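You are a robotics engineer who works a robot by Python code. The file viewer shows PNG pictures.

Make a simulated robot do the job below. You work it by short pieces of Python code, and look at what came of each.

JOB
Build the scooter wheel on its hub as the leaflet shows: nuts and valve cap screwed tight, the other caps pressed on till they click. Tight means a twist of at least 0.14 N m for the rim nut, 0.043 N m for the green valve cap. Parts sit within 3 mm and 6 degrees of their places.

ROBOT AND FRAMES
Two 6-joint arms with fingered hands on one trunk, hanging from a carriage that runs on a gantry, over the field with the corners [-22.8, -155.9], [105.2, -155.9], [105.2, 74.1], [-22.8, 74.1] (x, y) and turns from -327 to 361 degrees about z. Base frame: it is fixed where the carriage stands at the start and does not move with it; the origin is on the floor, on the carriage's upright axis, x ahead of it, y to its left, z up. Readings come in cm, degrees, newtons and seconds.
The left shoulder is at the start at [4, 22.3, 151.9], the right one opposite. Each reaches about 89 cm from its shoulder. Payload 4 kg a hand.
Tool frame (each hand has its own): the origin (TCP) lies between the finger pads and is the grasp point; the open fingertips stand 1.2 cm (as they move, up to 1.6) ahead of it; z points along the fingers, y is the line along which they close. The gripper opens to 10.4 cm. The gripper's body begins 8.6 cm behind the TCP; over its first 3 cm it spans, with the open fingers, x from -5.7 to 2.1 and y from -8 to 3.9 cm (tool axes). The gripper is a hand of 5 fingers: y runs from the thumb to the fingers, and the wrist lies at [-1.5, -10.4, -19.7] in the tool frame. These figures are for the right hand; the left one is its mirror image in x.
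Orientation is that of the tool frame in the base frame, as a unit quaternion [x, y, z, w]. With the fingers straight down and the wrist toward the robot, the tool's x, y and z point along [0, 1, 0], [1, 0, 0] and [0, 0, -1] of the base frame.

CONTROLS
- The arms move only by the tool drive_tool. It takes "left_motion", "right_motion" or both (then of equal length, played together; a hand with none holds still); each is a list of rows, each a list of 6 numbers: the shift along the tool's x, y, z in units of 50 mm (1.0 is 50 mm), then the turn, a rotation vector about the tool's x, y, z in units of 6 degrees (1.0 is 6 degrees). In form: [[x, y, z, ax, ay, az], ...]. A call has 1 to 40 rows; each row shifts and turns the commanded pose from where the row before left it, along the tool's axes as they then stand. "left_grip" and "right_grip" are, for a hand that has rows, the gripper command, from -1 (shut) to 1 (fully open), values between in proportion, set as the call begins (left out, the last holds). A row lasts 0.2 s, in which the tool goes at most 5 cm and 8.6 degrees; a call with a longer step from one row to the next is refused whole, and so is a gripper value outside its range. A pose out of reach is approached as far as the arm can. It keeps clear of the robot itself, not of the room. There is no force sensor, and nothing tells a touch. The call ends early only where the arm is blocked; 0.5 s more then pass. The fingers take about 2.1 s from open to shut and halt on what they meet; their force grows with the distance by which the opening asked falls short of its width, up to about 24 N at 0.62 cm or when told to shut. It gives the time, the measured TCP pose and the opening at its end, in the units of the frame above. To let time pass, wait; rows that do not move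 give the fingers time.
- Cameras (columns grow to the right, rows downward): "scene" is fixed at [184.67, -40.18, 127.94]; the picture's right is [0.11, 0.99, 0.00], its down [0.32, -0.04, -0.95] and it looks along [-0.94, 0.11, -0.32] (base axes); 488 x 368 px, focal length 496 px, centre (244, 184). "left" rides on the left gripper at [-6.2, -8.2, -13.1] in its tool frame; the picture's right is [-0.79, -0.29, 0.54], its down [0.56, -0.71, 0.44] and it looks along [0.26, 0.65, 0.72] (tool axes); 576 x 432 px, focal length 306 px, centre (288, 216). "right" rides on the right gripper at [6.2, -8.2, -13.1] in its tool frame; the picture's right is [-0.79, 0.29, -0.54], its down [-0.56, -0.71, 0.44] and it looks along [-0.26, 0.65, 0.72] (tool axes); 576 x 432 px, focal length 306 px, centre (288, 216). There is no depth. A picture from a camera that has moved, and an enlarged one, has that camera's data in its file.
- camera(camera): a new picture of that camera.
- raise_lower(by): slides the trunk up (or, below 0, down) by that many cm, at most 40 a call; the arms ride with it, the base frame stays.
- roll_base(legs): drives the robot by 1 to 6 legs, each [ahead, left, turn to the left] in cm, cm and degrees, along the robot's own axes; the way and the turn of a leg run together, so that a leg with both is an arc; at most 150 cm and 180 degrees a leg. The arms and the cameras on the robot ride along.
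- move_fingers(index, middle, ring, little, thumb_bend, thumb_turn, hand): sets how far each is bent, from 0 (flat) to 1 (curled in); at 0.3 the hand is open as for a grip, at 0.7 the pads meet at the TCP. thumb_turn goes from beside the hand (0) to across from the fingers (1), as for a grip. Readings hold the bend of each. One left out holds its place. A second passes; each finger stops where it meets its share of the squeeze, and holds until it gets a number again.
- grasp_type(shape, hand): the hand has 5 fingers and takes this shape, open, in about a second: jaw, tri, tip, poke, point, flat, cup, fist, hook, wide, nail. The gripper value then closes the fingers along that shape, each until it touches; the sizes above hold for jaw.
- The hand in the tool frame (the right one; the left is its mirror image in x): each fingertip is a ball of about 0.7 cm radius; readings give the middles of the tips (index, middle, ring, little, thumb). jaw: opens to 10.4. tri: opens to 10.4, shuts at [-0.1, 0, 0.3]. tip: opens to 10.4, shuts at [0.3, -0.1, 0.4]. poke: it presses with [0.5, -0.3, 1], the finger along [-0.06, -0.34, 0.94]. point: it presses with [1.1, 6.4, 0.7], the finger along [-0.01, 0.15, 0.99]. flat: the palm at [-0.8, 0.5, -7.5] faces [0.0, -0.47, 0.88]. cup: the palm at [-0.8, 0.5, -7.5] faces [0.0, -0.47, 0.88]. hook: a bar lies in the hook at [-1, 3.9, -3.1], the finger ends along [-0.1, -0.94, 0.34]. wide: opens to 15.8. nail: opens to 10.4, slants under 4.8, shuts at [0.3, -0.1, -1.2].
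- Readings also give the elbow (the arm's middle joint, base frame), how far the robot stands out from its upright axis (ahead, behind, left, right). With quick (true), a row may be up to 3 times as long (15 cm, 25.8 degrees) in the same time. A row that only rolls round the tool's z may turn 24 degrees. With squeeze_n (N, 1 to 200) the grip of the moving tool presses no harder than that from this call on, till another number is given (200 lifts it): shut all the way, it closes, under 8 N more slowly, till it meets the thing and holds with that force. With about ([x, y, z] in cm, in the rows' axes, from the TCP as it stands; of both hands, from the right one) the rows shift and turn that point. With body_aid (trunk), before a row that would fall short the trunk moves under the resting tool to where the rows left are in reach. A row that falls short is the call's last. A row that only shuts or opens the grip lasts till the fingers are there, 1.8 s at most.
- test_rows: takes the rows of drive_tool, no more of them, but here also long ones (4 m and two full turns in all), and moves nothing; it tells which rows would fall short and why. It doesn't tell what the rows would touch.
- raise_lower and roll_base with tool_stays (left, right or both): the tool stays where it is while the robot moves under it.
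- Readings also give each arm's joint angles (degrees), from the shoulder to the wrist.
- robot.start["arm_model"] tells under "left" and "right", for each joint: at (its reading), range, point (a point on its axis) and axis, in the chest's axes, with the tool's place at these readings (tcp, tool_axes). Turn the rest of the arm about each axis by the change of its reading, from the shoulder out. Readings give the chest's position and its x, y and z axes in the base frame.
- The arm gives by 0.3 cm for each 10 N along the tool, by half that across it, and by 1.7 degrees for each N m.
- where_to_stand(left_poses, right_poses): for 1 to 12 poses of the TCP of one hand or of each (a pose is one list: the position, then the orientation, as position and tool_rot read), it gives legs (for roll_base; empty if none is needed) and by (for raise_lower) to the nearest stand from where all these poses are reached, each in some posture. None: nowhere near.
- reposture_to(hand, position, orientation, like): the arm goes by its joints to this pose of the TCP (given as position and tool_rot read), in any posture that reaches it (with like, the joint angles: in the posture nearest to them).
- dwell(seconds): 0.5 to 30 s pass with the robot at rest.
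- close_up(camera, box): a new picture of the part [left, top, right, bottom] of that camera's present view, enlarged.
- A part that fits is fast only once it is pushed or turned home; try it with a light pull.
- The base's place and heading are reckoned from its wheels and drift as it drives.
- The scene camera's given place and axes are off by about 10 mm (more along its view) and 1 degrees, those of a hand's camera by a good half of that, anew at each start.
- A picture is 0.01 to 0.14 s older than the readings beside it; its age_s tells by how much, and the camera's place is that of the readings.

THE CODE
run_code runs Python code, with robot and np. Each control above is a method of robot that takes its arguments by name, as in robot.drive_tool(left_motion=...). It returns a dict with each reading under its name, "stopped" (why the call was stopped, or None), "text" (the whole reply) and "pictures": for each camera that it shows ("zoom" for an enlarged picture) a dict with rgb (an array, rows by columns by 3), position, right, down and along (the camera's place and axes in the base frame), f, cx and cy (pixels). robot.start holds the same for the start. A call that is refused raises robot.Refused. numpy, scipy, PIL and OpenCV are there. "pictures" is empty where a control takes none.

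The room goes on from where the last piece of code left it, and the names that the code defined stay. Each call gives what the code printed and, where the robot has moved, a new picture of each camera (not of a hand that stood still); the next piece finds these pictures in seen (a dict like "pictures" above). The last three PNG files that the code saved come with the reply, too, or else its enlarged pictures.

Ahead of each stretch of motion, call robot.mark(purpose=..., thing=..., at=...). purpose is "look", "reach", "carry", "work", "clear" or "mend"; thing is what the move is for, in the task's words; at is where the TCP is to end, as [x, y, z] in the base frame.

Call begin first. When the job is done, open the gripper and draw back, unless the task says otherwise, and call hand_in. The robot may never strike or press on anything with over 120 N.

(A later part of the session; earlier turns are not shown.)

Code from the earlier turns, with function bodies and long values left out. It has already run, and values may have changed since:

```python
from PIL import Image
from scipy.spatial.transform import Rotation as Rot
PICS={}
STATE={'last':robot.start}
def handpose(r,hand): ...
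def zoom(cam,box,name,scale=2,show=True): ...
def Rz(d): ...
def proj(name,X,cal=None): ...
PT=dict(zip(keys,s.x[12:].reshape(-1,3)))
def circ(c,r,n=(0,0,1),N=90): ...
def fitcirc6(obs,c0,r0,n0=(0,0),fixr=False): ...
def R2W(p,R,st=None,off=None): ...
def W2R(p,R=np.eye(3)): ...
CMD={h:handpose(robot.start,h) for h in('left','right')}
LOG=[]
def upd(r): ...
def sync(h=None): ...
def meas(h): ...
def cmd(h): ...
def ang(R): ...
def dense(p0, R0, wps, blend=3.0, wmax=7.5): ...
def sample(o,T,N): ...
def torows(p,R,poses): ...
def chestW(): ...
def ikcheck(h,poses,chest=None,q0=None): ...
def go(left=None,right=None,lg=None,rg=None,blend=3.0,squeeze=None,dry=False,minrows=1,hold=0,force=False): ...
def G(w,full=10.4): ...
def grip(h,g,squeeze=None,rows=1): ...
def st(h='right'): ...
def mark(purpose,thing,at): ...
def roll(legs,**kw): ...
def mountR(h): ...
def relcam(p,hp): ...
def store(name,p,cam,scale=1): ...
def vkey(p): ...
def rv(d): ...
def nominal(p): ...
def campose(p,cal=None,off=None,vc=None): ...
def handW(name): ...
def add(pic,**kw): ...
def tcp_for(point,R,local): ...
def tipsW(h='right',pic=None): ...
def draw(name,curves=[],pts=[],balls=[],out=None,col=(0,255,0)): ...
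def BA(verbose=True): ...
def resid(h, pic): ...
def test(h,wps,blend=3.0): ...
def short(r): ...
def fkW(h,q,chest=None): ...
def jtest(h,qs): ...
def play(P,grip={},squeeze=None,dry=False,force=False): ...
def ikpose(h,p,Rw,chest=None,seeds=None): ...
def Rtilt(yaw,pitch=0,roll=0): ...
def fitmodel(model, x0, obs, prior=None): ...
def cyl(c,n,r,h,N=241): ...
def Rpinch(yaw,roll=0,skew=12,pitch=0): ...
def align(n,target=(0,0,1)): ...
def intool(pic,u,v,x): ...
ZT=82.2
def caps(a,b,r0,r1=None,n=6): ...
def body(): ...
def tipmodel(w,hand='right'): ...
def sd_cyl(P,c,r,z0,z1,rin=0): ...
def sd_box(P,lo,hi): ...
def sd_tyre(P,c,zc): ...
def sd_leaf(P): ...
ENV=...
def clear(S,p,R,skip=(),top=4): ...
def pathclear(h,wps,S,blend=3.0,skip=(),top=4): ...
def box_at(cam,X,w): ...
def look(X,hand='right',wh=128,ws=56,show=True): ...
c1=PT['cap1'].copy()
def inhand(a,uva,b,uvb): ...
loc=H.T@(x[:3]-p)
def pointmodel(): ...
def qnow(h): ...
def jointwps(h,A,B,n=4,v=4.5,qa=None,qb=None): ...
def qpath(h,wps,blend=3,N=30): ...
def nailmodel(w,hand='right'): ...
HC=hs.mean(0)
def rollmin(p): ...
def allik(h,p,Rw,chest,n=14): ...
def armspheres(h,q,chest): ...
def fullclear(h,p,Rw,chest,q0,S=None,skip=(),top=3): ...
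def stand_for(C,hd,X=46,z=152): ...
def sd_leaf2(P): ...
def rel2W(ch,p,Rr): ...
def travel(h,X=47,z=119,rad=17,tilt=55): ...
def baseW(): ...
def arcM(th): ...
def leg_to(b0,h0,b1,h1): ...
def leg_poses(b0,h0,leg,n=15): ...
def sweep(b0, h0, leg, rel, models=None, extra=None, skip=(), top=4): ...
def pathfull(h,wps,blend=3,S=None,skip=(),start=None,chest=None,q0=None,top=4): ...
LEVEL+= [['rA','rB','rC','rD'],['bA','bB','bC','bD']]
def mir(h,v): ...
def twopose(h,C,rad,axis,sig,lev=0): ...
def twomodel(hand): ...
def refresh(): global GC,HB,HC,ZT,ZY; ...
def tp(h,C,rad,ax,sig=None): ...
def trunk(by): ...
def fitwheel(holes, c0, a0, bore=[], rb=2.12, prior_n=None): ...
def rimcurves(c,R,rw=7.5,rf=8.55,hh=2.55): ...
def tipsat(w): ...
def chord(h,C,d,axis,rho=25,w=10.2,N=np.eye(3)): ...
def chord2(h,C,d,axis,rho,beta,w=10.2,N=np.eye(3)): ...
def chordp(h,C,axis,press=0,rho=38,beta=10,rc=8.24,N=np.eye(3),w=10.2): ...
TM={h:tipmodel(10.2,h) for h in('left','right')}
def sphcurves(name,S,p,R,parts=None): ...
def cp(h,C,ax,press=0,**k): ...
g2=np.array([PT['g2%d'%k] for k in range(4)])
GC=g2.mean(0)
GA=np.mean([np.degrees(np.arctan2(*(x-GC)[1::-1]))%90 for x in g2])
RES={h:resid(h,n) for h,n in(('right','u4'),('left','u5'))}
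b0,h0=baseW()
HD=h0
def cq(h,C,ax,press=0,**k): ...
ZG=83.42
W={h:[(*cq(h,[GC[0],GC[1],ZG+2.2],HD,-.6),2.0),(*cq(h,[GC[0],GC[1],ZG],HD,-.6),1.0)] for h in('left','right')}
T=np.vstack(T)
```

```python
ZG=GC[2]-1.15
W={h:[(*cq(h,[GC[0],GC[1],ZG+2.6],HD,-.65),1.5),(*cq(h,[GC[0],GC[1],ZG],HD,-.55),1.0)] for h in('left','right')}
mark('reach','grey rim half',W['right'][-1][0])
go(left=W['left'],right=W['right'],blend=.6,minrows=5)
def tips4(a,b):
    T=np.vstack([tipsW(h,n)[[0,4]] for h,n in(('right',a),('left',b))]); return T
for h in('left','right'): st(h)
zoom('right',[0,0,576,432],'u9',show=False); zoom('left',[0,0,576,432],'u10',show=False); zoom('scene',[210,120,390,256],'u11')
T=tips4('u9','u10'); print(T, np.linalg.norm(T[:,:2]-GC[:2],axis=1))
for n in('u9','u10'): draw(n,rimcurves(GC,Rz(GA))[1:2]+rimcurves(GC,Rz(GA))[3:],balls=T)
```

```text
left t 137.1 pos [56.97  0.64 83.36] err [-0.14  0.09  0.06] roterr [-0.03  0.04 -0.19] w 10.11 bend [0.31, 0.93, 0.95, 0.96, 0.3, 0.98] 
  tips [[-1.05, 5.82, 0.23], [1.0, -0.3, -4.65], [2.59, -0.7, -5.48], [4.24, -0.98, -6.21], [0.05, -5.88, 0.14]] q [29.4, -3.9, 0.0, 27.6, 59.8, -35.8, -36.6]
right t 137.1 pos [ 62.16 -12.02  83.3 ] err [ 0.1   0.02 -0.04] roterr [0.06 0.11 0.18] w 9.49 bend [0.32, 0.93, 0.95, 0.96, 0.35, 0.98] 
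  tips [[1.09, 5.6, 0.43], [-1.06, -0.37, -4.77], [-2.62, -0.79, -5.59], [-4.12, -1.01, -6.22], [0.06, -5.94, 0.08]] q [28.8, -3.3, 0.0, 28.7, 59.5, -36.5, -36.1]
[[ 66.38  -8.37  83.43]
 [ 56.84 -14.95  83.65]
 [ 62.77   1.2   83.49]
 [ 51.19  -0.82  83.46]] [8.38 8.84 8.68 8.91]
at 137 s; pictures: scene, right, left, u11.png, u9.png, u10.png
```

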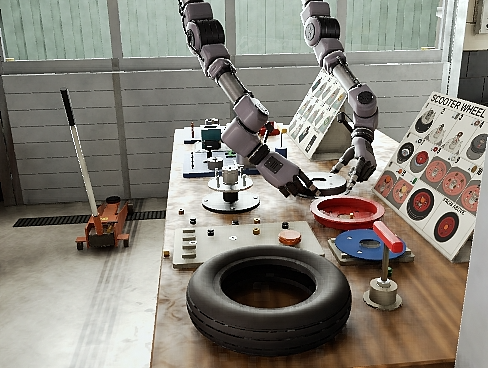

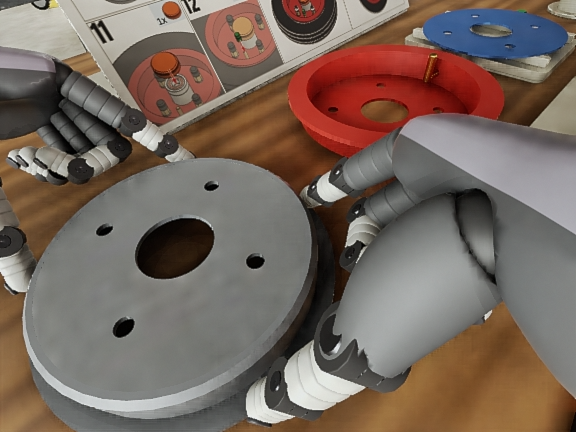

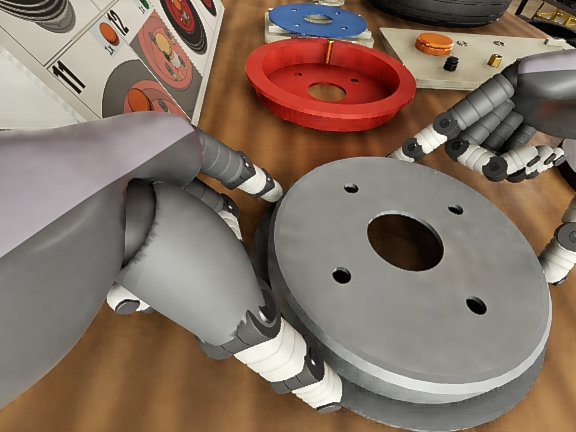

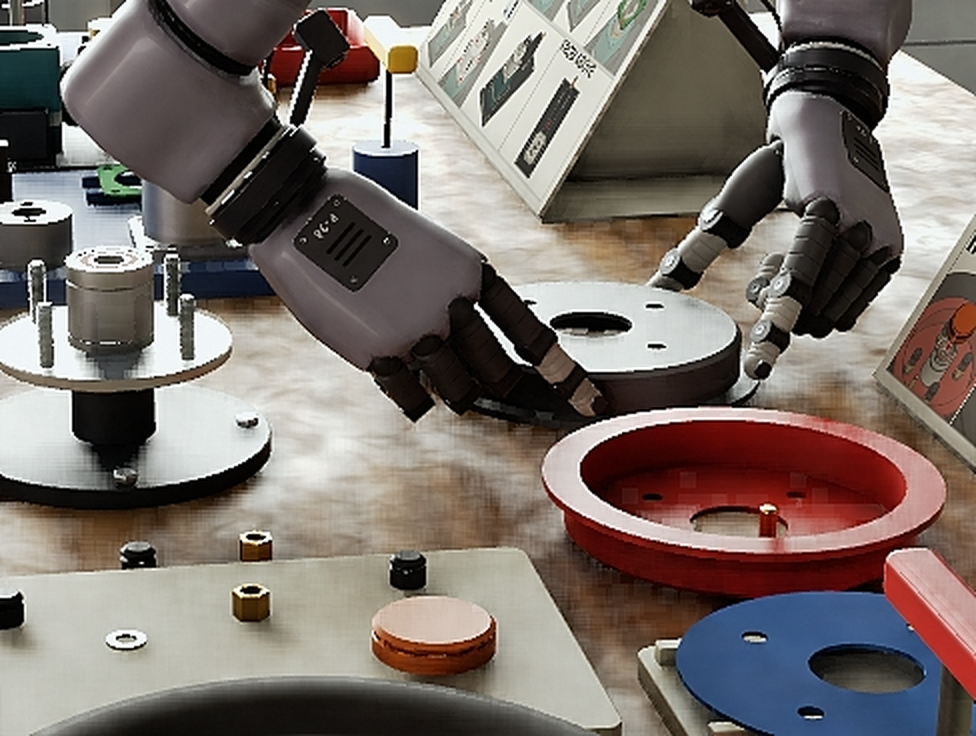

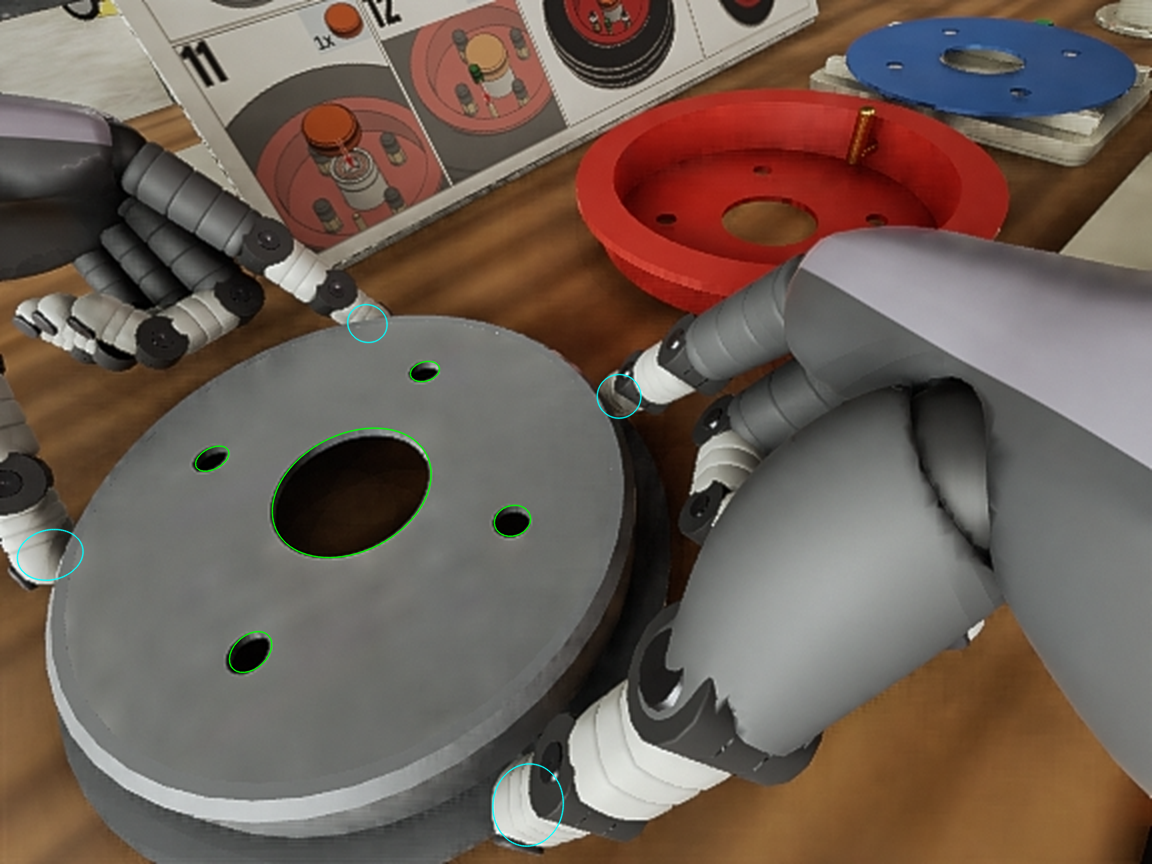

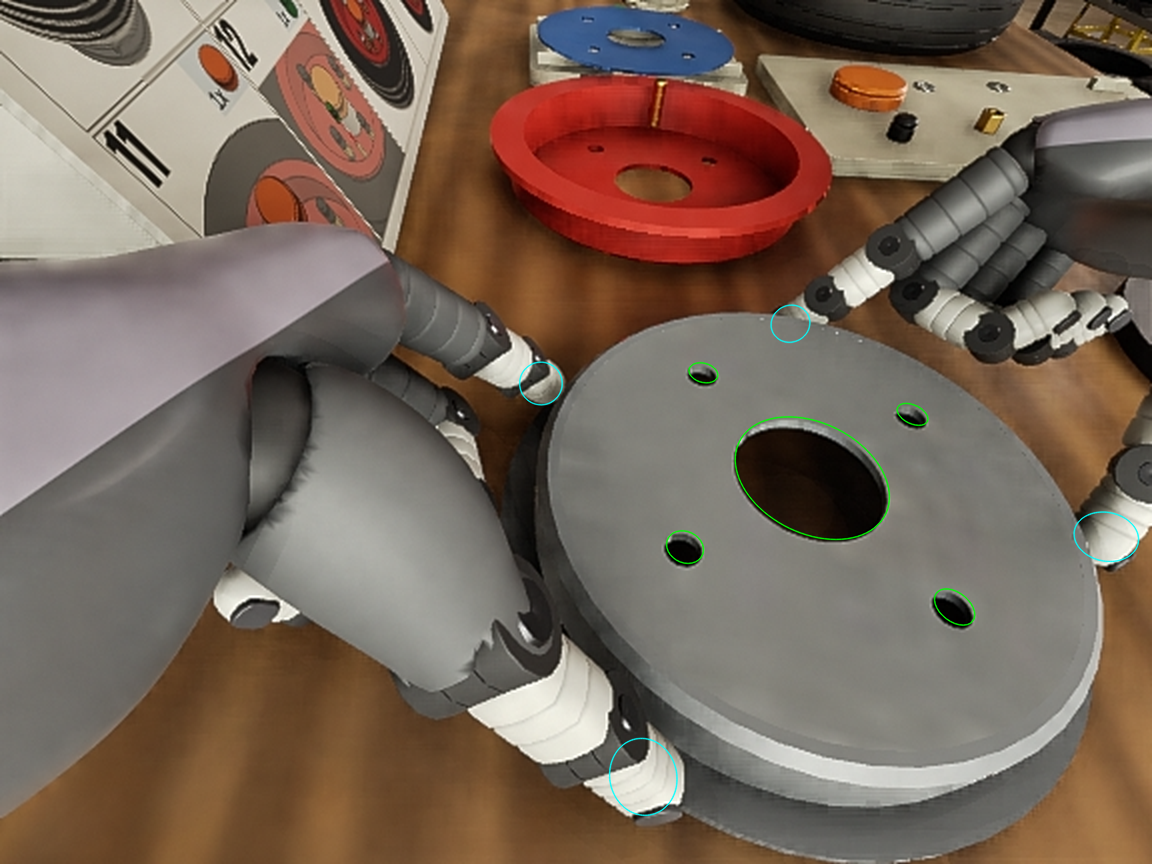

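```python
def shift_for(T2,C,targets):
    n=T2[:,:2]-C[:2]; r=np.linalg.norm(n,axis=1); n=n/r[:,None]
    return np.r_[np.linalg.solve(n,np.array(targets)-r),0]
dR=shift_for(T[:2],GC,[8.15,8.22]); dL=shift_for(T[2:],GC,[8.15,8.22]); dR[2]=-.08; print(dR,dL)
lat=Rz(HD)[:,1]
pR,RR=cmd('right'); pL,RL=cmd('left')
go(left=[(pL+dL,RL,.4)],right=[(pR+dR,RR,.4)],minrows=3)
for h in('left','right'): st(h)
go(left=[(pL+dL-.3*lat,RL,.2)],right=[(pR+dR+.3*lat,RR,.2)],lg=G(9.7),rg=G(9.7),minrows=3,hold=3)
for h in('left','right'): st(h)
zoom('right',[0,0,576,432],'u9',show=False); zoom('left',[0,0,576,432],'u10',show=False)
T=tips4('u9','u10'); print(T, np.linalg.norm(T[:,:2]-GC[:2],axis=1))
for n in('u9','u10'): draw(n,rimcurves(GC,Rz(GA))[1:2]+rimcurves(GC,Rz(GA))[3:],balls=T)
```

```text
[-0.07  0.64 -0.08] [ 0.27 -0.78  0.  ]
left t 140.5 pos [57.32 -0.08 83.31] err [-0.05  0.15  0.01] roterr [-0.03  0.04 -0.19] w 10.11 bend [0.31, 0.93, 0.95, 0.96, 0.29, 0.98] 
  tips [[-1.05, 5.82, 0.23], [1.0, -0.3, -4.65], [2.59, -0.7, -5.48], [4.24, -0.98, -6.21], [0.17, -6.0, 0.14]] q [29.6, -4.6, 0.0, 27.0, 59.4, -35.2, -36.5]
right t 140.5 pos [ 61.84 -11.36  83.23] err [-0.16  0.05 -0.03] roterr [0.06 0.11 0.18] w 9.49 bend [0.31, 0.93, 0.95, 0.96, 0.35, 0.98] 
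  tips [[1.09, 5.6, 0.43], [-1.06, -0.37, -4.77], [-2.62, -0.79, -5.59], [-4.12, -1.01, -6.22], [-0.11, -5.98, 0.02]] q [29.6, -3.8, 0.0, 27.2, 59.8, -35.7, -36.8]
left t 142.3 pos [57.45  0.25 83.4 ] err [-0.03  0.76  0.1 ] roterr [0.14 0.14 0.03] w 9.45 bend [0.35, 0.96, 0.98, 0.99, 0.33, 1.0] 
  tips [[-1.04, 5.01, 0.47], [1.01, -0.38, -5.14], [2.67, -0.63, -6.02], [4.12, -0.94, -6.55], [0.44, -5.32, 0.25]] q [30.7, -4.5, 0.0, 25.3, 60.1, -34.5, -37.3]
right t 142.3 pos [ 61.93 -11.54  83.21] err [ 0.05 -0.41 -0.05] roterr [-0.37  0.15  0.5 ] w 8.92 bend [0.31, 0.93, 0.95, 0.96, 0.37, 0.99] 
  tips [[1.06, 5.79, 0.25], [-1.06, -0.37, -4.77], [-2.62, -0.79, -5.59], [-4.12, -1.01, -6.22], [-0.07, -5.62, 0.16]] q [30.4, -3.7, 0.0, 25.7, 60.4, -35.8, -37.7]
[[ 66.36  -7.93  83.38]
 [ 56.92 -14.44  83.38]
 [ 62.44   0.41  83.38]
 [ 52.09  -0.94  83.15]] [8.26 8.33 7.83 8.14]
at 143 s; pictures: scene, right, left, u9.png, u10.png
```

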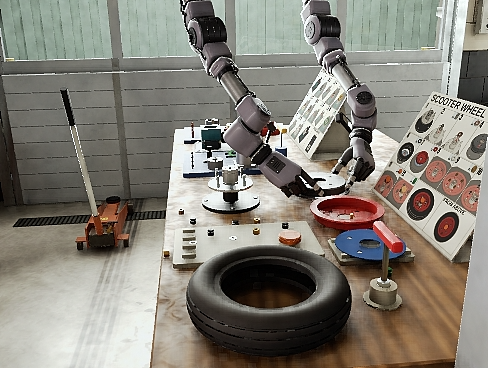

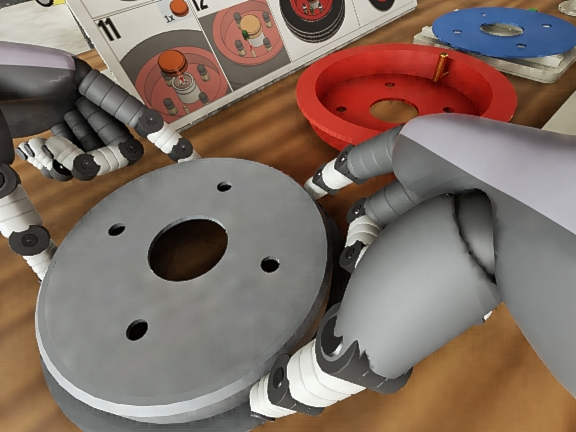

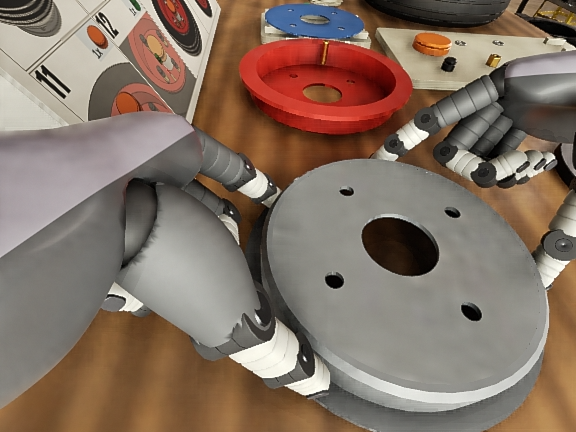

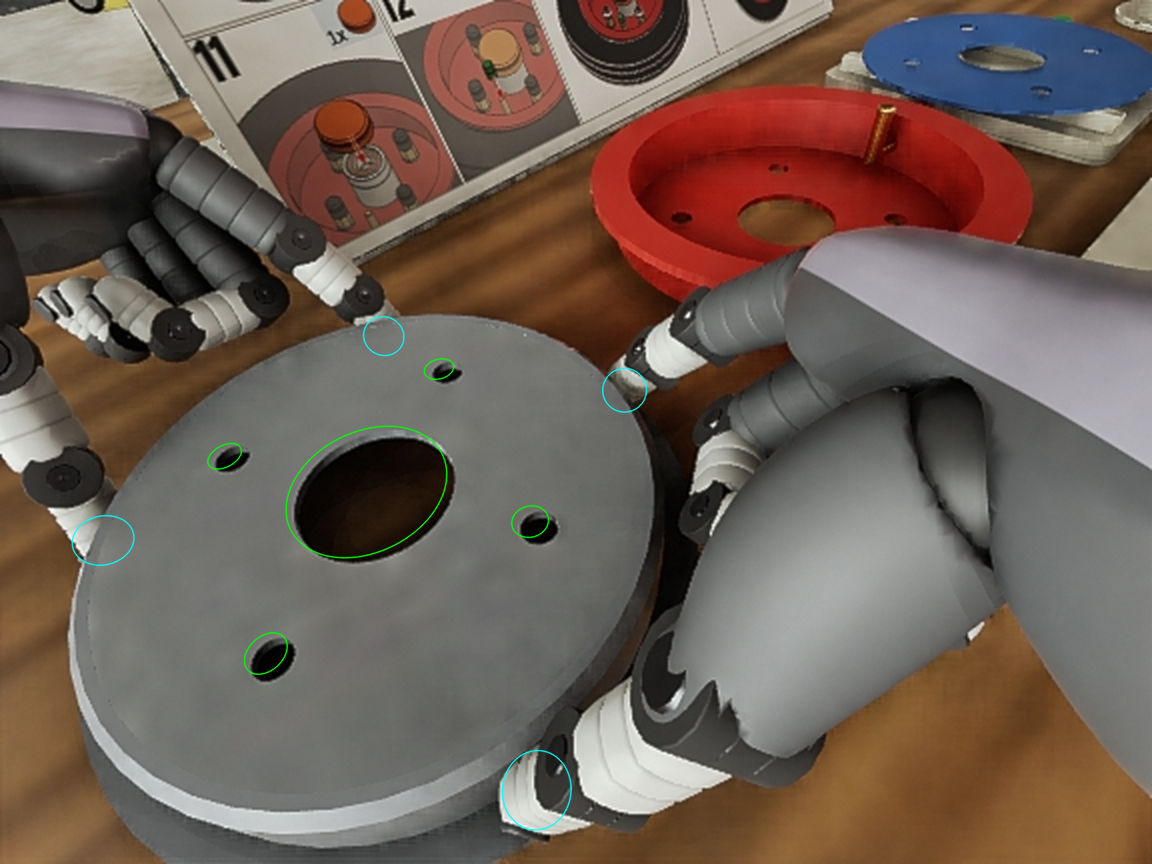

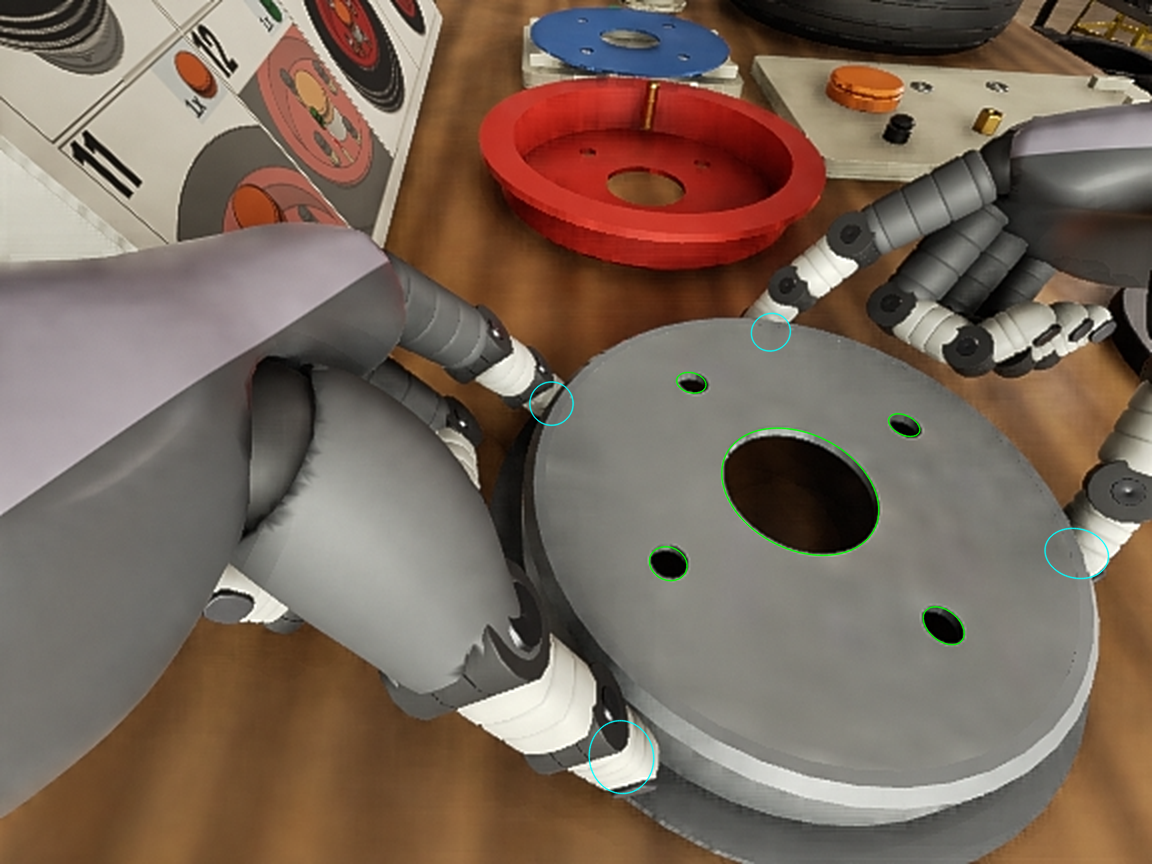

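```python
def both(dp,v=1.0,**k):
    W={h:[(cmd(h)[0]+np.array(dp,float),cmd(h)[1],v)] for h in('left','right')}
    return go(left=W['left'],right=W['right'],**k)
mark('carry','grey rim half',cp('right',[HC[0],HC[1],86.8],HD+15)[0])
both([0,0,2.0],.8,minrows=5)
for h in('left','right'): st(h)
zoom('right',[100,160,320,360],'u12',show=False); zoom('left',[310,160,510,340],'u13',show=False)
upd(robot.dwell(seconds=2.5))
for h in('left','right'): st(h)
zoom('right',[100,160,320,360],'u14',show=False); zoom('left',[310,160,510,340],'u15',show=False); zoom('scene',[270,150,370,210],'u16')
for a,b in(('u12','u14'),('u13','u15')):
    A=PICS[a]['rgb'];B=PICS[b]['rgb']; Image.fromarray(np.hstack([A,B])).save(a+'_cmp.png')
```

```text
left t 144.1 pos [57.27 -0.12 85.32] err [-0.21  0.39  0.02] roterr [ 0.12  0.11 -0.04] w 10.12 bend [0.32, 0.95, 0.97, 0.98, 0.3, 0.99] 
  tips [[-1.13, 5.52, 0.43], [1.07, -0.28, -5.0], [2.67, -0.73, -5.86], [4.22, -0.81, -6.41], [0.22, -5.89, 0.24]] q [22.1, -5.9, 0.0, 43.5, 47.9, -39.8, -23.9]
right t 144.1 pos [ 61.78 -11.65  85.17] err [-0.1  -0.52 -0.09] roterr [-0.28  0.1   0.46] w 9.13 bend [0.34, 0.93, 0.95, 0.96, 0.37, 0.98] 
  tips [[1.1, 5.4, 0.35], [-1.06, -0.37, -4.77], [-2.62, -0.79, -5.59], [-4.12, -1.01, -6.22], [0.09, -5.69, 0.21]] q [22.4, -4.9, 0.0, 43.2, 48.9, -40.7, -24.7]
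left t 146.6 pos [57.24 -0.09 85.29] err [-0.24  0.42 -0.01] roterr [0.14 0.14 0.03] w 10.12 bend [0.33, 0.98, 0.99, 1.0, 0.31, 0.99] 
  tips [[-1.0, 5.32, 0.55], [1.0, -0.45, -5.4], [2.76, -0.54, -6.21], [4.26, -0.77, -6.69], [0.17, -5.87, 0.14]] q [22.1, -5.9, 0.0, 43.5, 47.8, -39.8, -23.8]
right t 146.6 pos [ 61.81 -11.67  85.17] err [-0.07 -0.54 -0.09] roterr [-0.13 -0.07  0.33] w 9.48 bend [0.33, 0.93, 0.95, 0.96, 0.36, 0.98] 
  tips [[0.96, 5.24, 0.47], [-1.06, -0.37, -4.77], [-2.62, -0.79, -5.59], [-4.12, -1.01, -6.22], [-0.03, -5.84, 0.31]] q [22.4, -4.8, 0.0, 43.3, 49.0, -40.6, -24.8]
at 147 s; pictures: scene, right, left, u16.png, u12_cmp.png, u13_cmp.png
```

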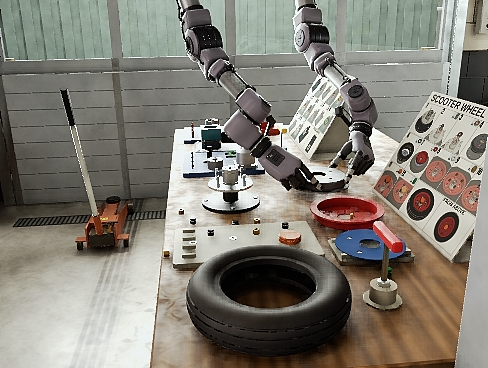

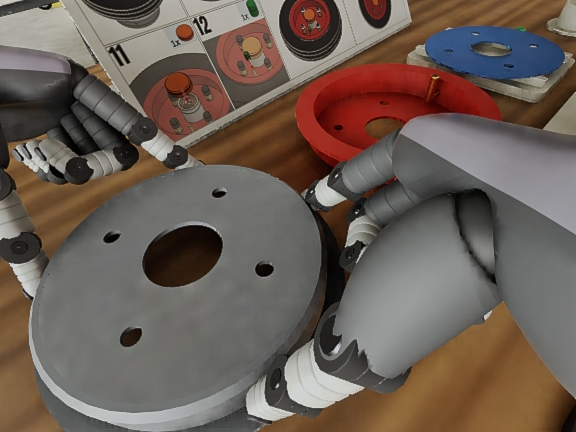

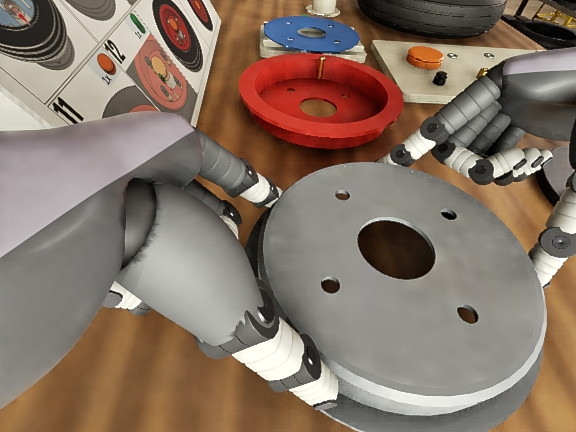

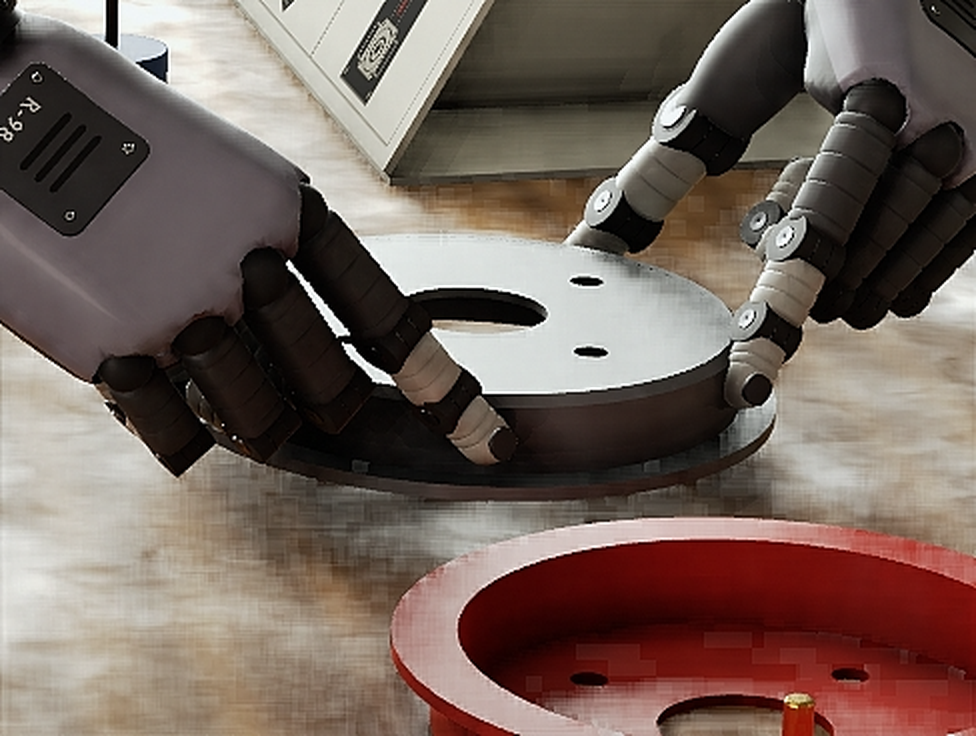

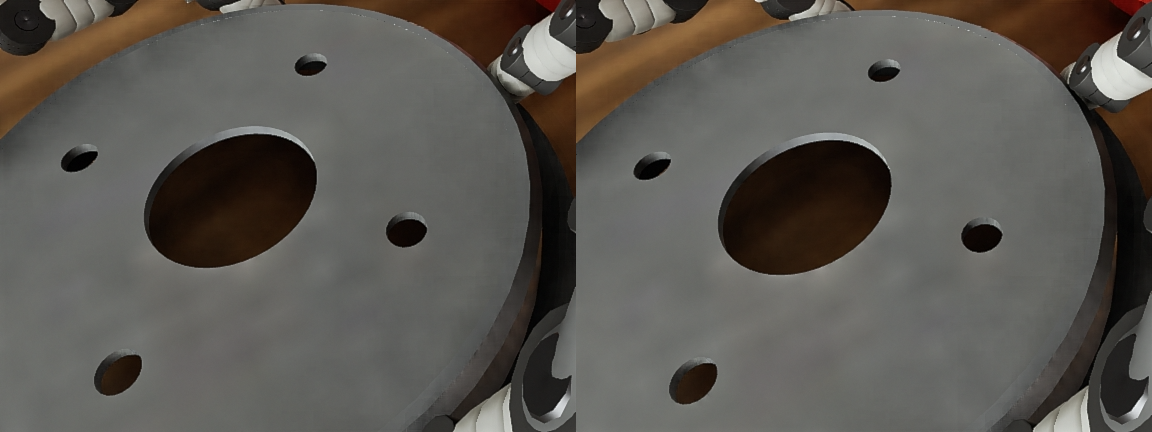

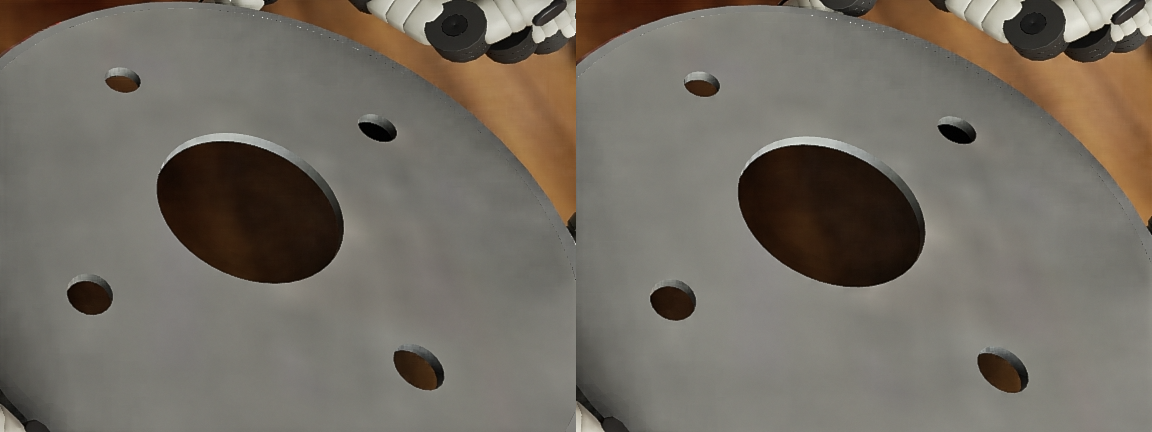

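```python
from scipy import ndimage as ndi
def blob(name,X,r=.46,thr=28):
    p=PICS[name]; s=p['scale']; im=p['rgb'].astype(float); u,v=proj(name,X)/s; c,_=campose(p); rp=r*p['f']/np.linalg.norm(X-c)*1.15
    yy,xx=np.mgrid[:im.shape[0],:im.shape[1]]; d=np.hypot(xx+.5-u,yy+.5-v)
    bg=np.median(im[(d>1.7*rp)&(d<2.3*rp)],0); D=np.linalg.norm(im-bg,axis=2)
    t=max(thr,.55*np.percentile(D[d<1.6*rp],90)); L,n=ndi.label(ndi.binary_opening((D>t)&(d<2.2*rp),iterations=2))
    if n==0: return None
    k=1+np.argmax(ndi.sum(np.ones_like(L),L,range(1,n+1))); m=ndi.binary_fill_holes(L==k); cy,cx=ndi.center_of_mass(m)
    return (cx+.5)*s,(cy+.5)*s
def autowheel(pics,c,a,th=.3,R=None,ks=range(4)):
    obs=[]; R=Rz(a) if R is None else R
    for n in pics:
        for k in ks:
            X=np.array(c)+R@np.array([4.6*np.cos(k*np.pi/2),4.6*np.sin(k*np.pi/2),-th/2]); b=blob(n,X)
            if b: obs.append((n,k,*b))
    c2,R2,a2=fitwheel(obs,np.array(c)-[0,0,th/2],a); return c2+R2[:,2]*th/2,R2,a2
for ps in(('u12',),('u14',),('u13',),('u15',),('u12','u13'),('u14','u15')):
    c,R_,a=autowheel(ps,GC+[-.2,-.1,1.9],GA)
    print(ps,c)
```

```text
wheel [58.07 -6.37 86.29 -1.09  0.63 30.1 ] +- [0.01 0.04 0.05 0.41 0.45 0.23] rms 0.19
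('u12',) [58.07 -6.36 86.44]
wheel [58.01 -6.52 86.23 -1.19  0.84 30.69] +- [0.01 0.04 0.05 0.41 0.46 0.23] rms 0.18
('u14',) [58.01 -6.52 86.38]
wheel [58.13 -6.35 86.28 -1.5   0.76 29.6 ] +- [0.03 0.03 0.05 0.45 0.42 0.23] rms 0.22
('u13',) [58.13 -6.35 86.43]
wheel [58.04 -6.44 86.2  -1.66  1.06 30.18] +- [0.03 0.03 0.05 0.45 0.42 0.23] rms 0.2
('u15',) [58.04 -6.44 86.35]
wheel [58.09 -6.35 86.29 -1.1   0.52 29.94] +- [0.01 0.01 0.01 0.26 0.25 0.13] rms 0.84
('u12', 'u13') [58.09 -6.35 86.44]
wheel [58.02 -6.47 86.19 -1.17  0.7  30.54] +- [0.01 0.01 0.01 0.26 0.25 0.13] rms 0.81
('u14', 'u15') [58.02 -6.46 86.34]
at 147 s; pictures: none, as the robot has not moved
```

```python
print([(L['clock'],L['robot x, y, heading'],L['chest position'][2]) for L in LOG[-13:]])
cR=np.array([58.0,-6.48,86.3]); aR=30.6
refresh_ok=HC; print(HC,[np.degrees(np.arctan2(*(PT['stud'+k]-HC)[1::-1]))%90 for k in 'ABCD'])
HC=np.mean([PT['stud'+k] for k in'ABCD'],0); HA=np.mean([np.degrees(np.arctan2(*(PT['stud'+k]-HC)[1::-1]))%90 for k in 'ABCD']); print(HC,HA)
b0,h0=baseW(); dA=HA-aR; b1=HC[:2]-Rz(dA)[:2,:2]@(cR[:2]-b0[:2]); leg=leg_to(b0,h0,b1,h0+dA); print(b1,h0+dA,leg)
cN,CN=chestW(); LIFT=9.3
Wl={h:[(cmd(h)[0]+[0,0,LIFT],cmd(h)[1],3.0)] for h in('left','right')}
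rel={h:(CN.T@(Wl[h][0][0]-cN),CN.T@Wl[h][0][1],qpath(h,Wl[h])[0][-1]) for h in Wl}; print([r[2].round() for r in rel.values()],qpath('left',Wl['left'])[2])
ring=circ(cR+[0,0,LIFT-2.4],8.4,N=30); extra={'rim':np.c_[(ring-cN)@CN,np.full(30,.15)]}
print(sweep(b0,h0,leg,rel,TM,extra,skip=('grey',),top=6))
```

```text
[(110.4, [19.74, -41.3, 42.1], 154.75), (114.1, [19.74, -41.3, 42.1], 162.53), (115.0, [19.74, -41.3, 42.1], 162.53), (116.0, [19.74, -41.3, 42.1], 162.53), (119.4, [19.74, -41.3, 42.1], 162.53), (121.3, [10.6, -25.2, 22.1], 162.41), (123.4, [10.58, -25.15, 22.0], 151.08), (135.1, [10.57, -25.15, 22.0], 151.08), (137.1, [10.57, -25.15, 22.0], 150.96), (140.5, [10.57, -25.15, 22.0], 150.96), (142.3, [10.58, -25.15, 22.0], 150.96), (144.1, [10.57, -25.15, 22.0], 150.96), (146.6, [10.57, -25.15, 22.0], 150.96)]
[ 65.76 -31.33  90.61] [np.float64(45.10818762100487), np.float64(45.010707445761), np.float64(44.978208505809135), np.float64(45.08808168794953)]
[ 65.76 -31.32  90.6 ] 45.0463206591245
[ 24.39 -61.13] 36.391483866363906 [-5.48, -38.4, 14.45]
[array([ 12.,  -9.,  74.,  31., -56.,  -5.]), array([ 13.,  -8.,  74.,  33., -56.,  -5.])] 5
[(1.31, '', 'rim', 'post'), (2.18, 'right', 'thumb', 'post'), (2.34, '', 'rim', 'studs'), (3.15, 'right', 'thumb', 'studs'), (3.64, 'right', 'curl', 'studs'), (3.71, 'right', 'curl', 'post')]
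at 147 s; pictures: none, as the robot has not moved
```

```python
def rigid(c0,c1,D=np.eye(3)):
    return {h:(np.array(c1)+D@(cmd(h)[0]-c0),D@cmd(h)[1]) for h in('left','right')}
def moveheld(c0,c1,D=np.eye(3),v=1.0,**k):
    Wp=rigid(c0,c1,D); return go(left=[(*Wp['left'],v)],right=[(*Wp['right'],v)],**k)
zoom('right',[100,160,320,360],'u17',show=False)
c,R_,a=autowheel(('u17',),cR,aR); print('now',c,a)
if c[2]>86.12:
    cl=(Rz(-h0)@(c-np.r_[b0[:2],0])); al=a-h0
    dA=HA-a; b1=HC[:2]-Rz(dA)[:2,:2]@(c[:2]-b0[:2]); leg=leg_to(b0,h0,b1,h0+dA)
    rr={h:cmd(h) for h in('left','right')}; loc={h:(rr[h][1].T@(c-rr[h][0]),rr[h][1].T@R_) for h in rr}
    try: both([0,0,LIFT+.1],3.0)
    except RuntimeError as e:
        print(e); both([0,0,6],3.0); trunk(3.4)
    keep={h:(Rz(-STATE['last']['robot x, y, heading'][2])@(CMD[h][0]-np.r_[STATE['last']['robot x, y, heading'][:2],0]),Rz(-STATE['last']['robot x, y, heading'][2])@CMD[h][1]) for h in CMD}
    m0={h:handpose(STATE['last'],h) for h in CMD}; C0=dict(CMD)
    roll([leg])
    # carry the commanded (pre-loaded) poses along with the base
    m1={h:handpose(STATE['last'],h) for h in CMD}
    Dm=Rot.from_matrix(np.array([m1[h][1]@m0[h][1].T for h in CMD])).mean().as_rotvec(); Dm=Rz(np.degrees(Dm[2]))
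    t=np.mean([m1[h][0]-Dm@m0[h][0] for h in CMD],0); t[2]=0
    for h in CMD: CMD[h]=(Dm@C0[h][0]+t,Dm@C0[h][1])
    c1=np.mean([cmd(h)[0]+cmd(h)[1]@loc[h][0] for h in loc],0); a1=np.mean([np.degrees(np.arctan2(*(cmd(h)[1]@loc[h][1])[1::-1,0])) for h in loc]); print('over hub',c1,a1)
    moveheld(c1,[HC[0],HC[1],92.6],Rz(HA-a1),v=1.5,minrows=4)
    zoom('right',[100,160,320,360],'v1'); zoom('left',[310,160,510,340],'v2'); zoom('scene',[190,145,270,205],'v3')
    for h in('left','right'): st(h)
else:
    both([0,0,-1.6],1.0); print('set down')
```

```text
wheel [58.01 -6.52 86.23 -1.19  0.83 30.68] +- [0.01 0.04 0.05 0.41 0.46 0.23] rms 0.17
now [58.01 -6.52 86.38] 30.684310855192606
STOPPED: stopped in leg 1: the robot was blocked (the scanner: something stands in the base's way); the commanded pose is now the measured one
base [15.02, -40.79, 27.9] chest [15.17, -40.8, 150.93]
over hub [ 60.49 -17.19  95.78] 36.699093775531935
TEST: ["row 2, 3, 4, 5, 6, 7, 8, 9, 10, 11 (row 2: the arm would meet the robot's body; short by 1.0 cm and 1.0 degrees; no clear posture reaches the last pose from here; with body_aid the robot looks for a place from which the rows are in reach)"]
Traceback (most recent call last):
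  File "code114", line 23, in <module>
    moveheld(c1,[HC[0],HC[1],92.6],Rz(HA-a1),v=1.5,minrows=4)
    ~~~~~~~~^^^^^^^^^^^^^^^^^^^^^^^^^^^^^^^^^^^^^^^^^^^^^^^^^
  File "code114", line 4, in moveheld
    Wp=rigid(c0,c1,D); return go(left=[(*Wp['left'],v)],right=[(*Wp['right'],v)],**k)
                              ~~^^^^^^^^^^^^^^^^^^^^^^^^^^^^^^^^^^^^^^^^^^^^^^^^^^^^^
  File "code16", line 97, in go
    return play(P,{'left':lg,'right':rg},squeeze,dry,force)
  File "code27", line 10, in play
    if not(dry or force): raise RuntimeError('would fall short')
                          ^^^^^^^^^^^^^^^^^^^^^^^^^^^^^^^^^^^^^^
RuntimeError: would fall short
at 155 s; pictures: scene, right, left, 356_zoom.png
```

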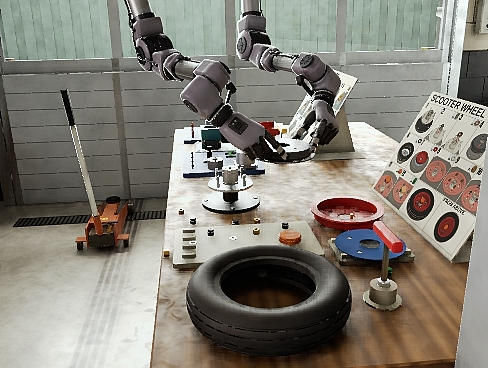

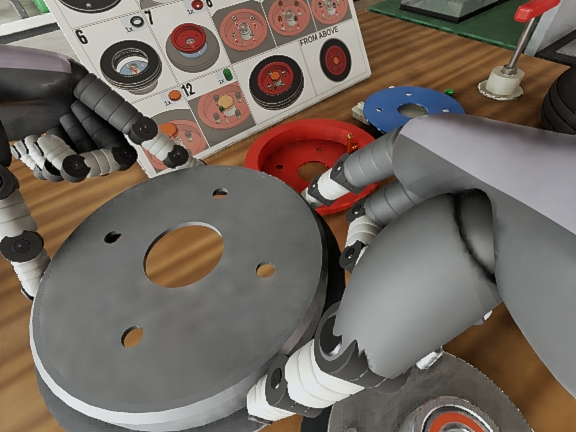

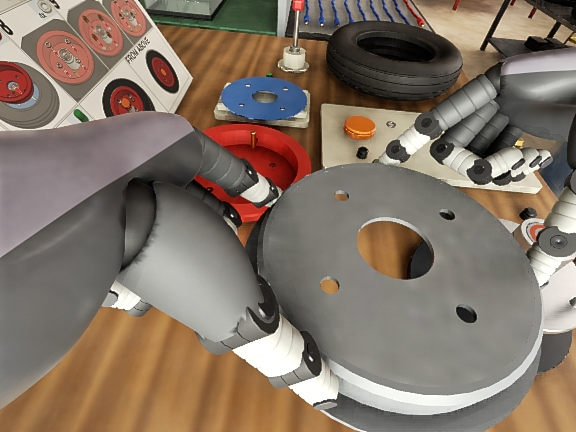

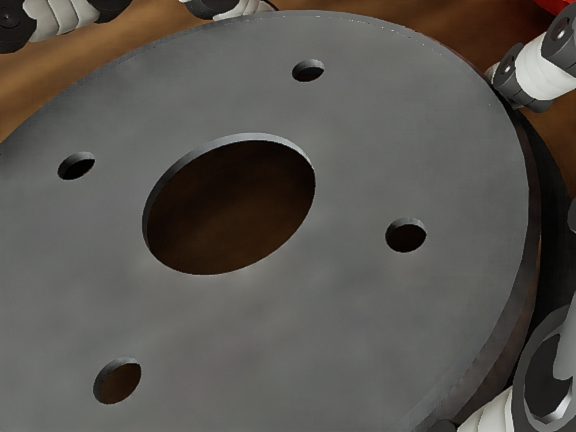

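```python
print(STATE['last']['text'])
print(np.linalg.norm(meas('left')[0]-meas('right')[0]), np.linalg.norm(cmd('left')[0]-cmd('right')[0]))
zoom('right',[100,160,320,360],'u18',show=False); zoom('left',[310,160,510,340],'u19',show=False); zoom('scene',[200,110,340,215],'u20')
c,R_,a=autowheel(('u18','u19'),c1,a1); print(c,a)
for h,n in(('right','u18'),('left','u19')):
    p,H=handW(n); print(h,H.T@(c-p),loc[h][0]); 
T=tips4('u18','u19'); print((T-c)@R_)
```

```text
clock: 154.8
left_position: [58.93, -10.89, 94.65]
left_tool_rot: [0.53, 0.783, -0.203, 0.254]
left_grip_width: 9.84
left_shape: tip
left_bend: [0.33, 0.99, 1.0, 1.0, 0.32, 0.99]
left_fingertips: [[-1.0, 5.32, 0.55], [0.98, -0.28, -5.67], [2.72, -0.44, -6.4], [4.16, -0.77, -6.87], [0.07, -5.73, 0.13]]
left_joint angles: [12.1, -8.8, 0.0, 75.0, 31.7, -56.3, -4.8]
left_elbow: [19.48, -19.1, 118.15]
right_position: [64.81, -21.88, 94.58]
right_tool_rot: [0.436, 0.84, 0.125, -0.298]
right_grip_width: 9.23
right_shape: tip
right_bend: [0.34, 0.93, 0.95, 0.96, 0.37, 0.98]
right_fingertips: [[1.05, 5.26, 0.41], [-1.06, -0.37, -4.77], [-2.62, -0.79, -5.59], [-4.12, -1.01, -6.22], [-0.01, -5.76, 0.18]]
right_joint angles: [12.5, -7.6, 0.0, 74.7, 33.2, -56.9, -5.6]
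right_elbow: [36.34, -49.9, 118.34]
trunk travel left (down, up): [-68.2, 11.8]
robot x, y, heading: [15.02, -40.79, 27.9]
stands out: [58.8, 9.4, 28.6, 28.5]
chest position: [15.17, -40.8, 150.93]
chest axes: [[0.8824, 0.4705, -0.0002], [-0.4705, 0.8824, 0.0], [0.0002, 0.0001, 1.0]]
stopped in leg 1: the robot was blocked (the scanner: something stands in the base's way); the commanded pose is now the measured one
12.464325092037681 11.49095197166866
wheel [ 60.46 -17.05  95.54  -0.8    0.37  36.82] +- [0.01 0.01 0.01 0.26 0.25 0.13] rms 1.27
[ 60.46 -17.05  95.69] 36.81705284290868
right [ 5.82 -0.74  3.01] [ 5.32 -1.17  2.8 ]
left [-5.67 -0.76  3.03] [-5.32 -1.05  2.84]
[[ 5.88 -5.44 -1.11]
 [-5.16 -6.26 -1.17]
 [ 7.25  3.34 -1.09]
 [-3.06  7.47 -0.97]]
at 155 s; pictures: u20.png
```

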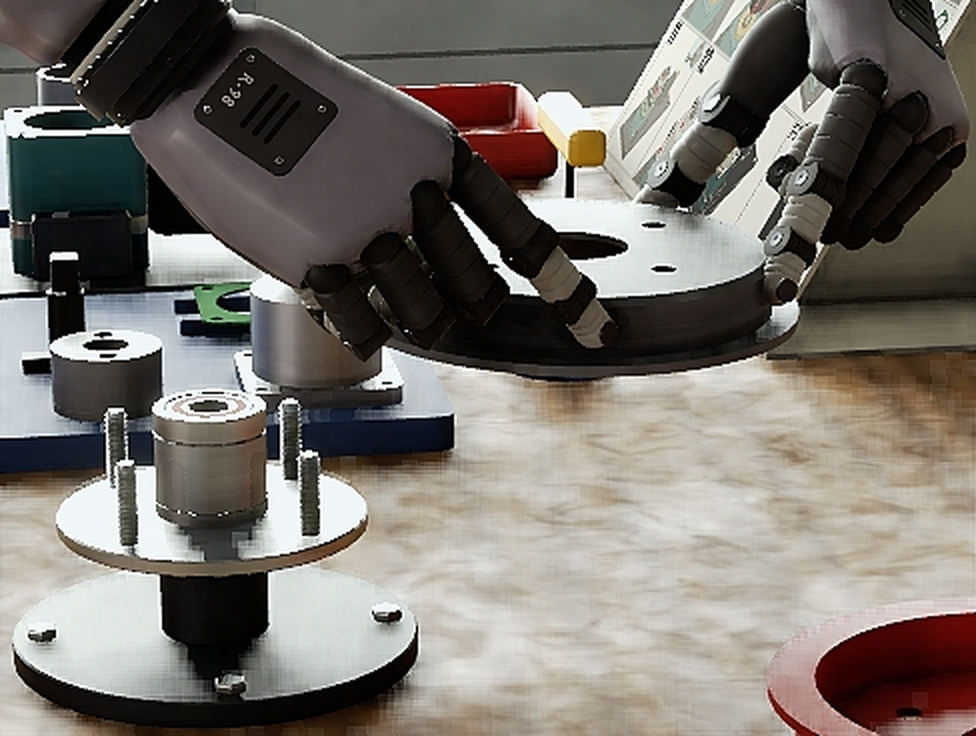

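```python
def roll_keep(legs):
    m0={h:handpose(STATE['last'],h) for h in CMD}; C0=dict(CMD)
    r=roll(legs)
    m1={h:handpose(STATE['last'],h) for h in CMD}
    Dm=Rot.from_matrix(np.array([m1[h][1]@m0[h][1].T for h in CMD])).mean().as_rotvec(); Dm=Rz(np.degrees(Dm[2]))
    t=np.mean([m1[h][0]-Dm@m0[h][0] for h in CMD],0); t[2]=0
    for h in CMD: CMD[h]=(Dm@C0[h][0]+t,Dm@C0[h][1])
    return r
def setloc(c,R_,pics):
    global LOC
    LOC={h:(handW(n)[1].T@(c-handW(n)[0]),handW(n)[1].T@R_) for h,n in pics.items()}
def heldpose():
    c=np.mean([meas(h)[0]+meas(h)[1]@LOC[h][0] for h in LOC],0); R_=Rot.from_matrix(np.array([meas(h)[1]@LOC[h][1] for h in LOC])).mean().as_matrix()
    return c,R_,np.degrees(np.arctan2(R_[1,0],R_[0,0]))
setloc(c,R_,{'right':'u18','left':'u19'})
b0,h0=baseW(); dA=HA-a; b1=HC[:2]-Rz(dA)[:2,:2]@(c[:2]-b0[:2]); leg=leg_to(b0,h0,b1,h0+dA); print(b1,h0+dA,leg)
trunk(7)
r=roll_keep([leg])
c,R_,a=heldpose(); print(c,a)
zoom('right',[0,0,576,432],'v1'); zoom('left',[0,0,576,432],'v2'); zoom('scene',[170,95,310,200],'v3')
for h in('left','right'): st(h)
```

```text
[ 24.21 -61.17] 36.19825942621759 [-3.15, -22.27, 8.23]
trunk [15.19, -40.86, 157.85] [-75.2, 4.8]
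STOPPED: stopped in leg 1: the robot was blocked (the scanner: something stands in the base's way); the commanded pose is now the measured one
base [15.02, -40.79, 27.9] chest [15.2, -40.85, 157.85]
[ 60.47 -17.05 102.69] 36.67460447525395
left t 158.8 pos [ 58.93 -10.95 101.54] err [-0.46  0.32 -0.16] roterr [ 0.15  0.09 -0.07] w 9.66 bend [0.32, 0.99, 1.0, 1.0, 0.34, 0.99] 
  tips [[-1.12, 5.42, 0.44], [1.01, -0.35, -5.54], [2.65, -0.53, -6.28], [4.24, -0.87, -6.87], [0.17, -5.75, 0.16]] q [12.0, -8.7, 0.0, 75.2, 31.8, -56.4, -4.8]
right t 158.8 pos [ 64.81 -21.79 101.5 ] err [-0.05 -0.41 -0.16] roterr [-0.2  -0.01  0.72] w 9.22 bend [0.34, 0.93, 0.95, 0.96, 0.37, 0.98] 
  tips [[1.04, 5.37, 0.32], [-1.06, -0.37, -4.77], [-2.62, -0.79, -5.59], [-4.12, -1.01, -6.22], [-0.01, -5.76, 0.18]] q [12.4, -7.6, 0.0, 74.9, 33.1, -56.9, -5.5]
at 159 s; pictures: scene, right, left, v1.png, v2.png, v3.png
```

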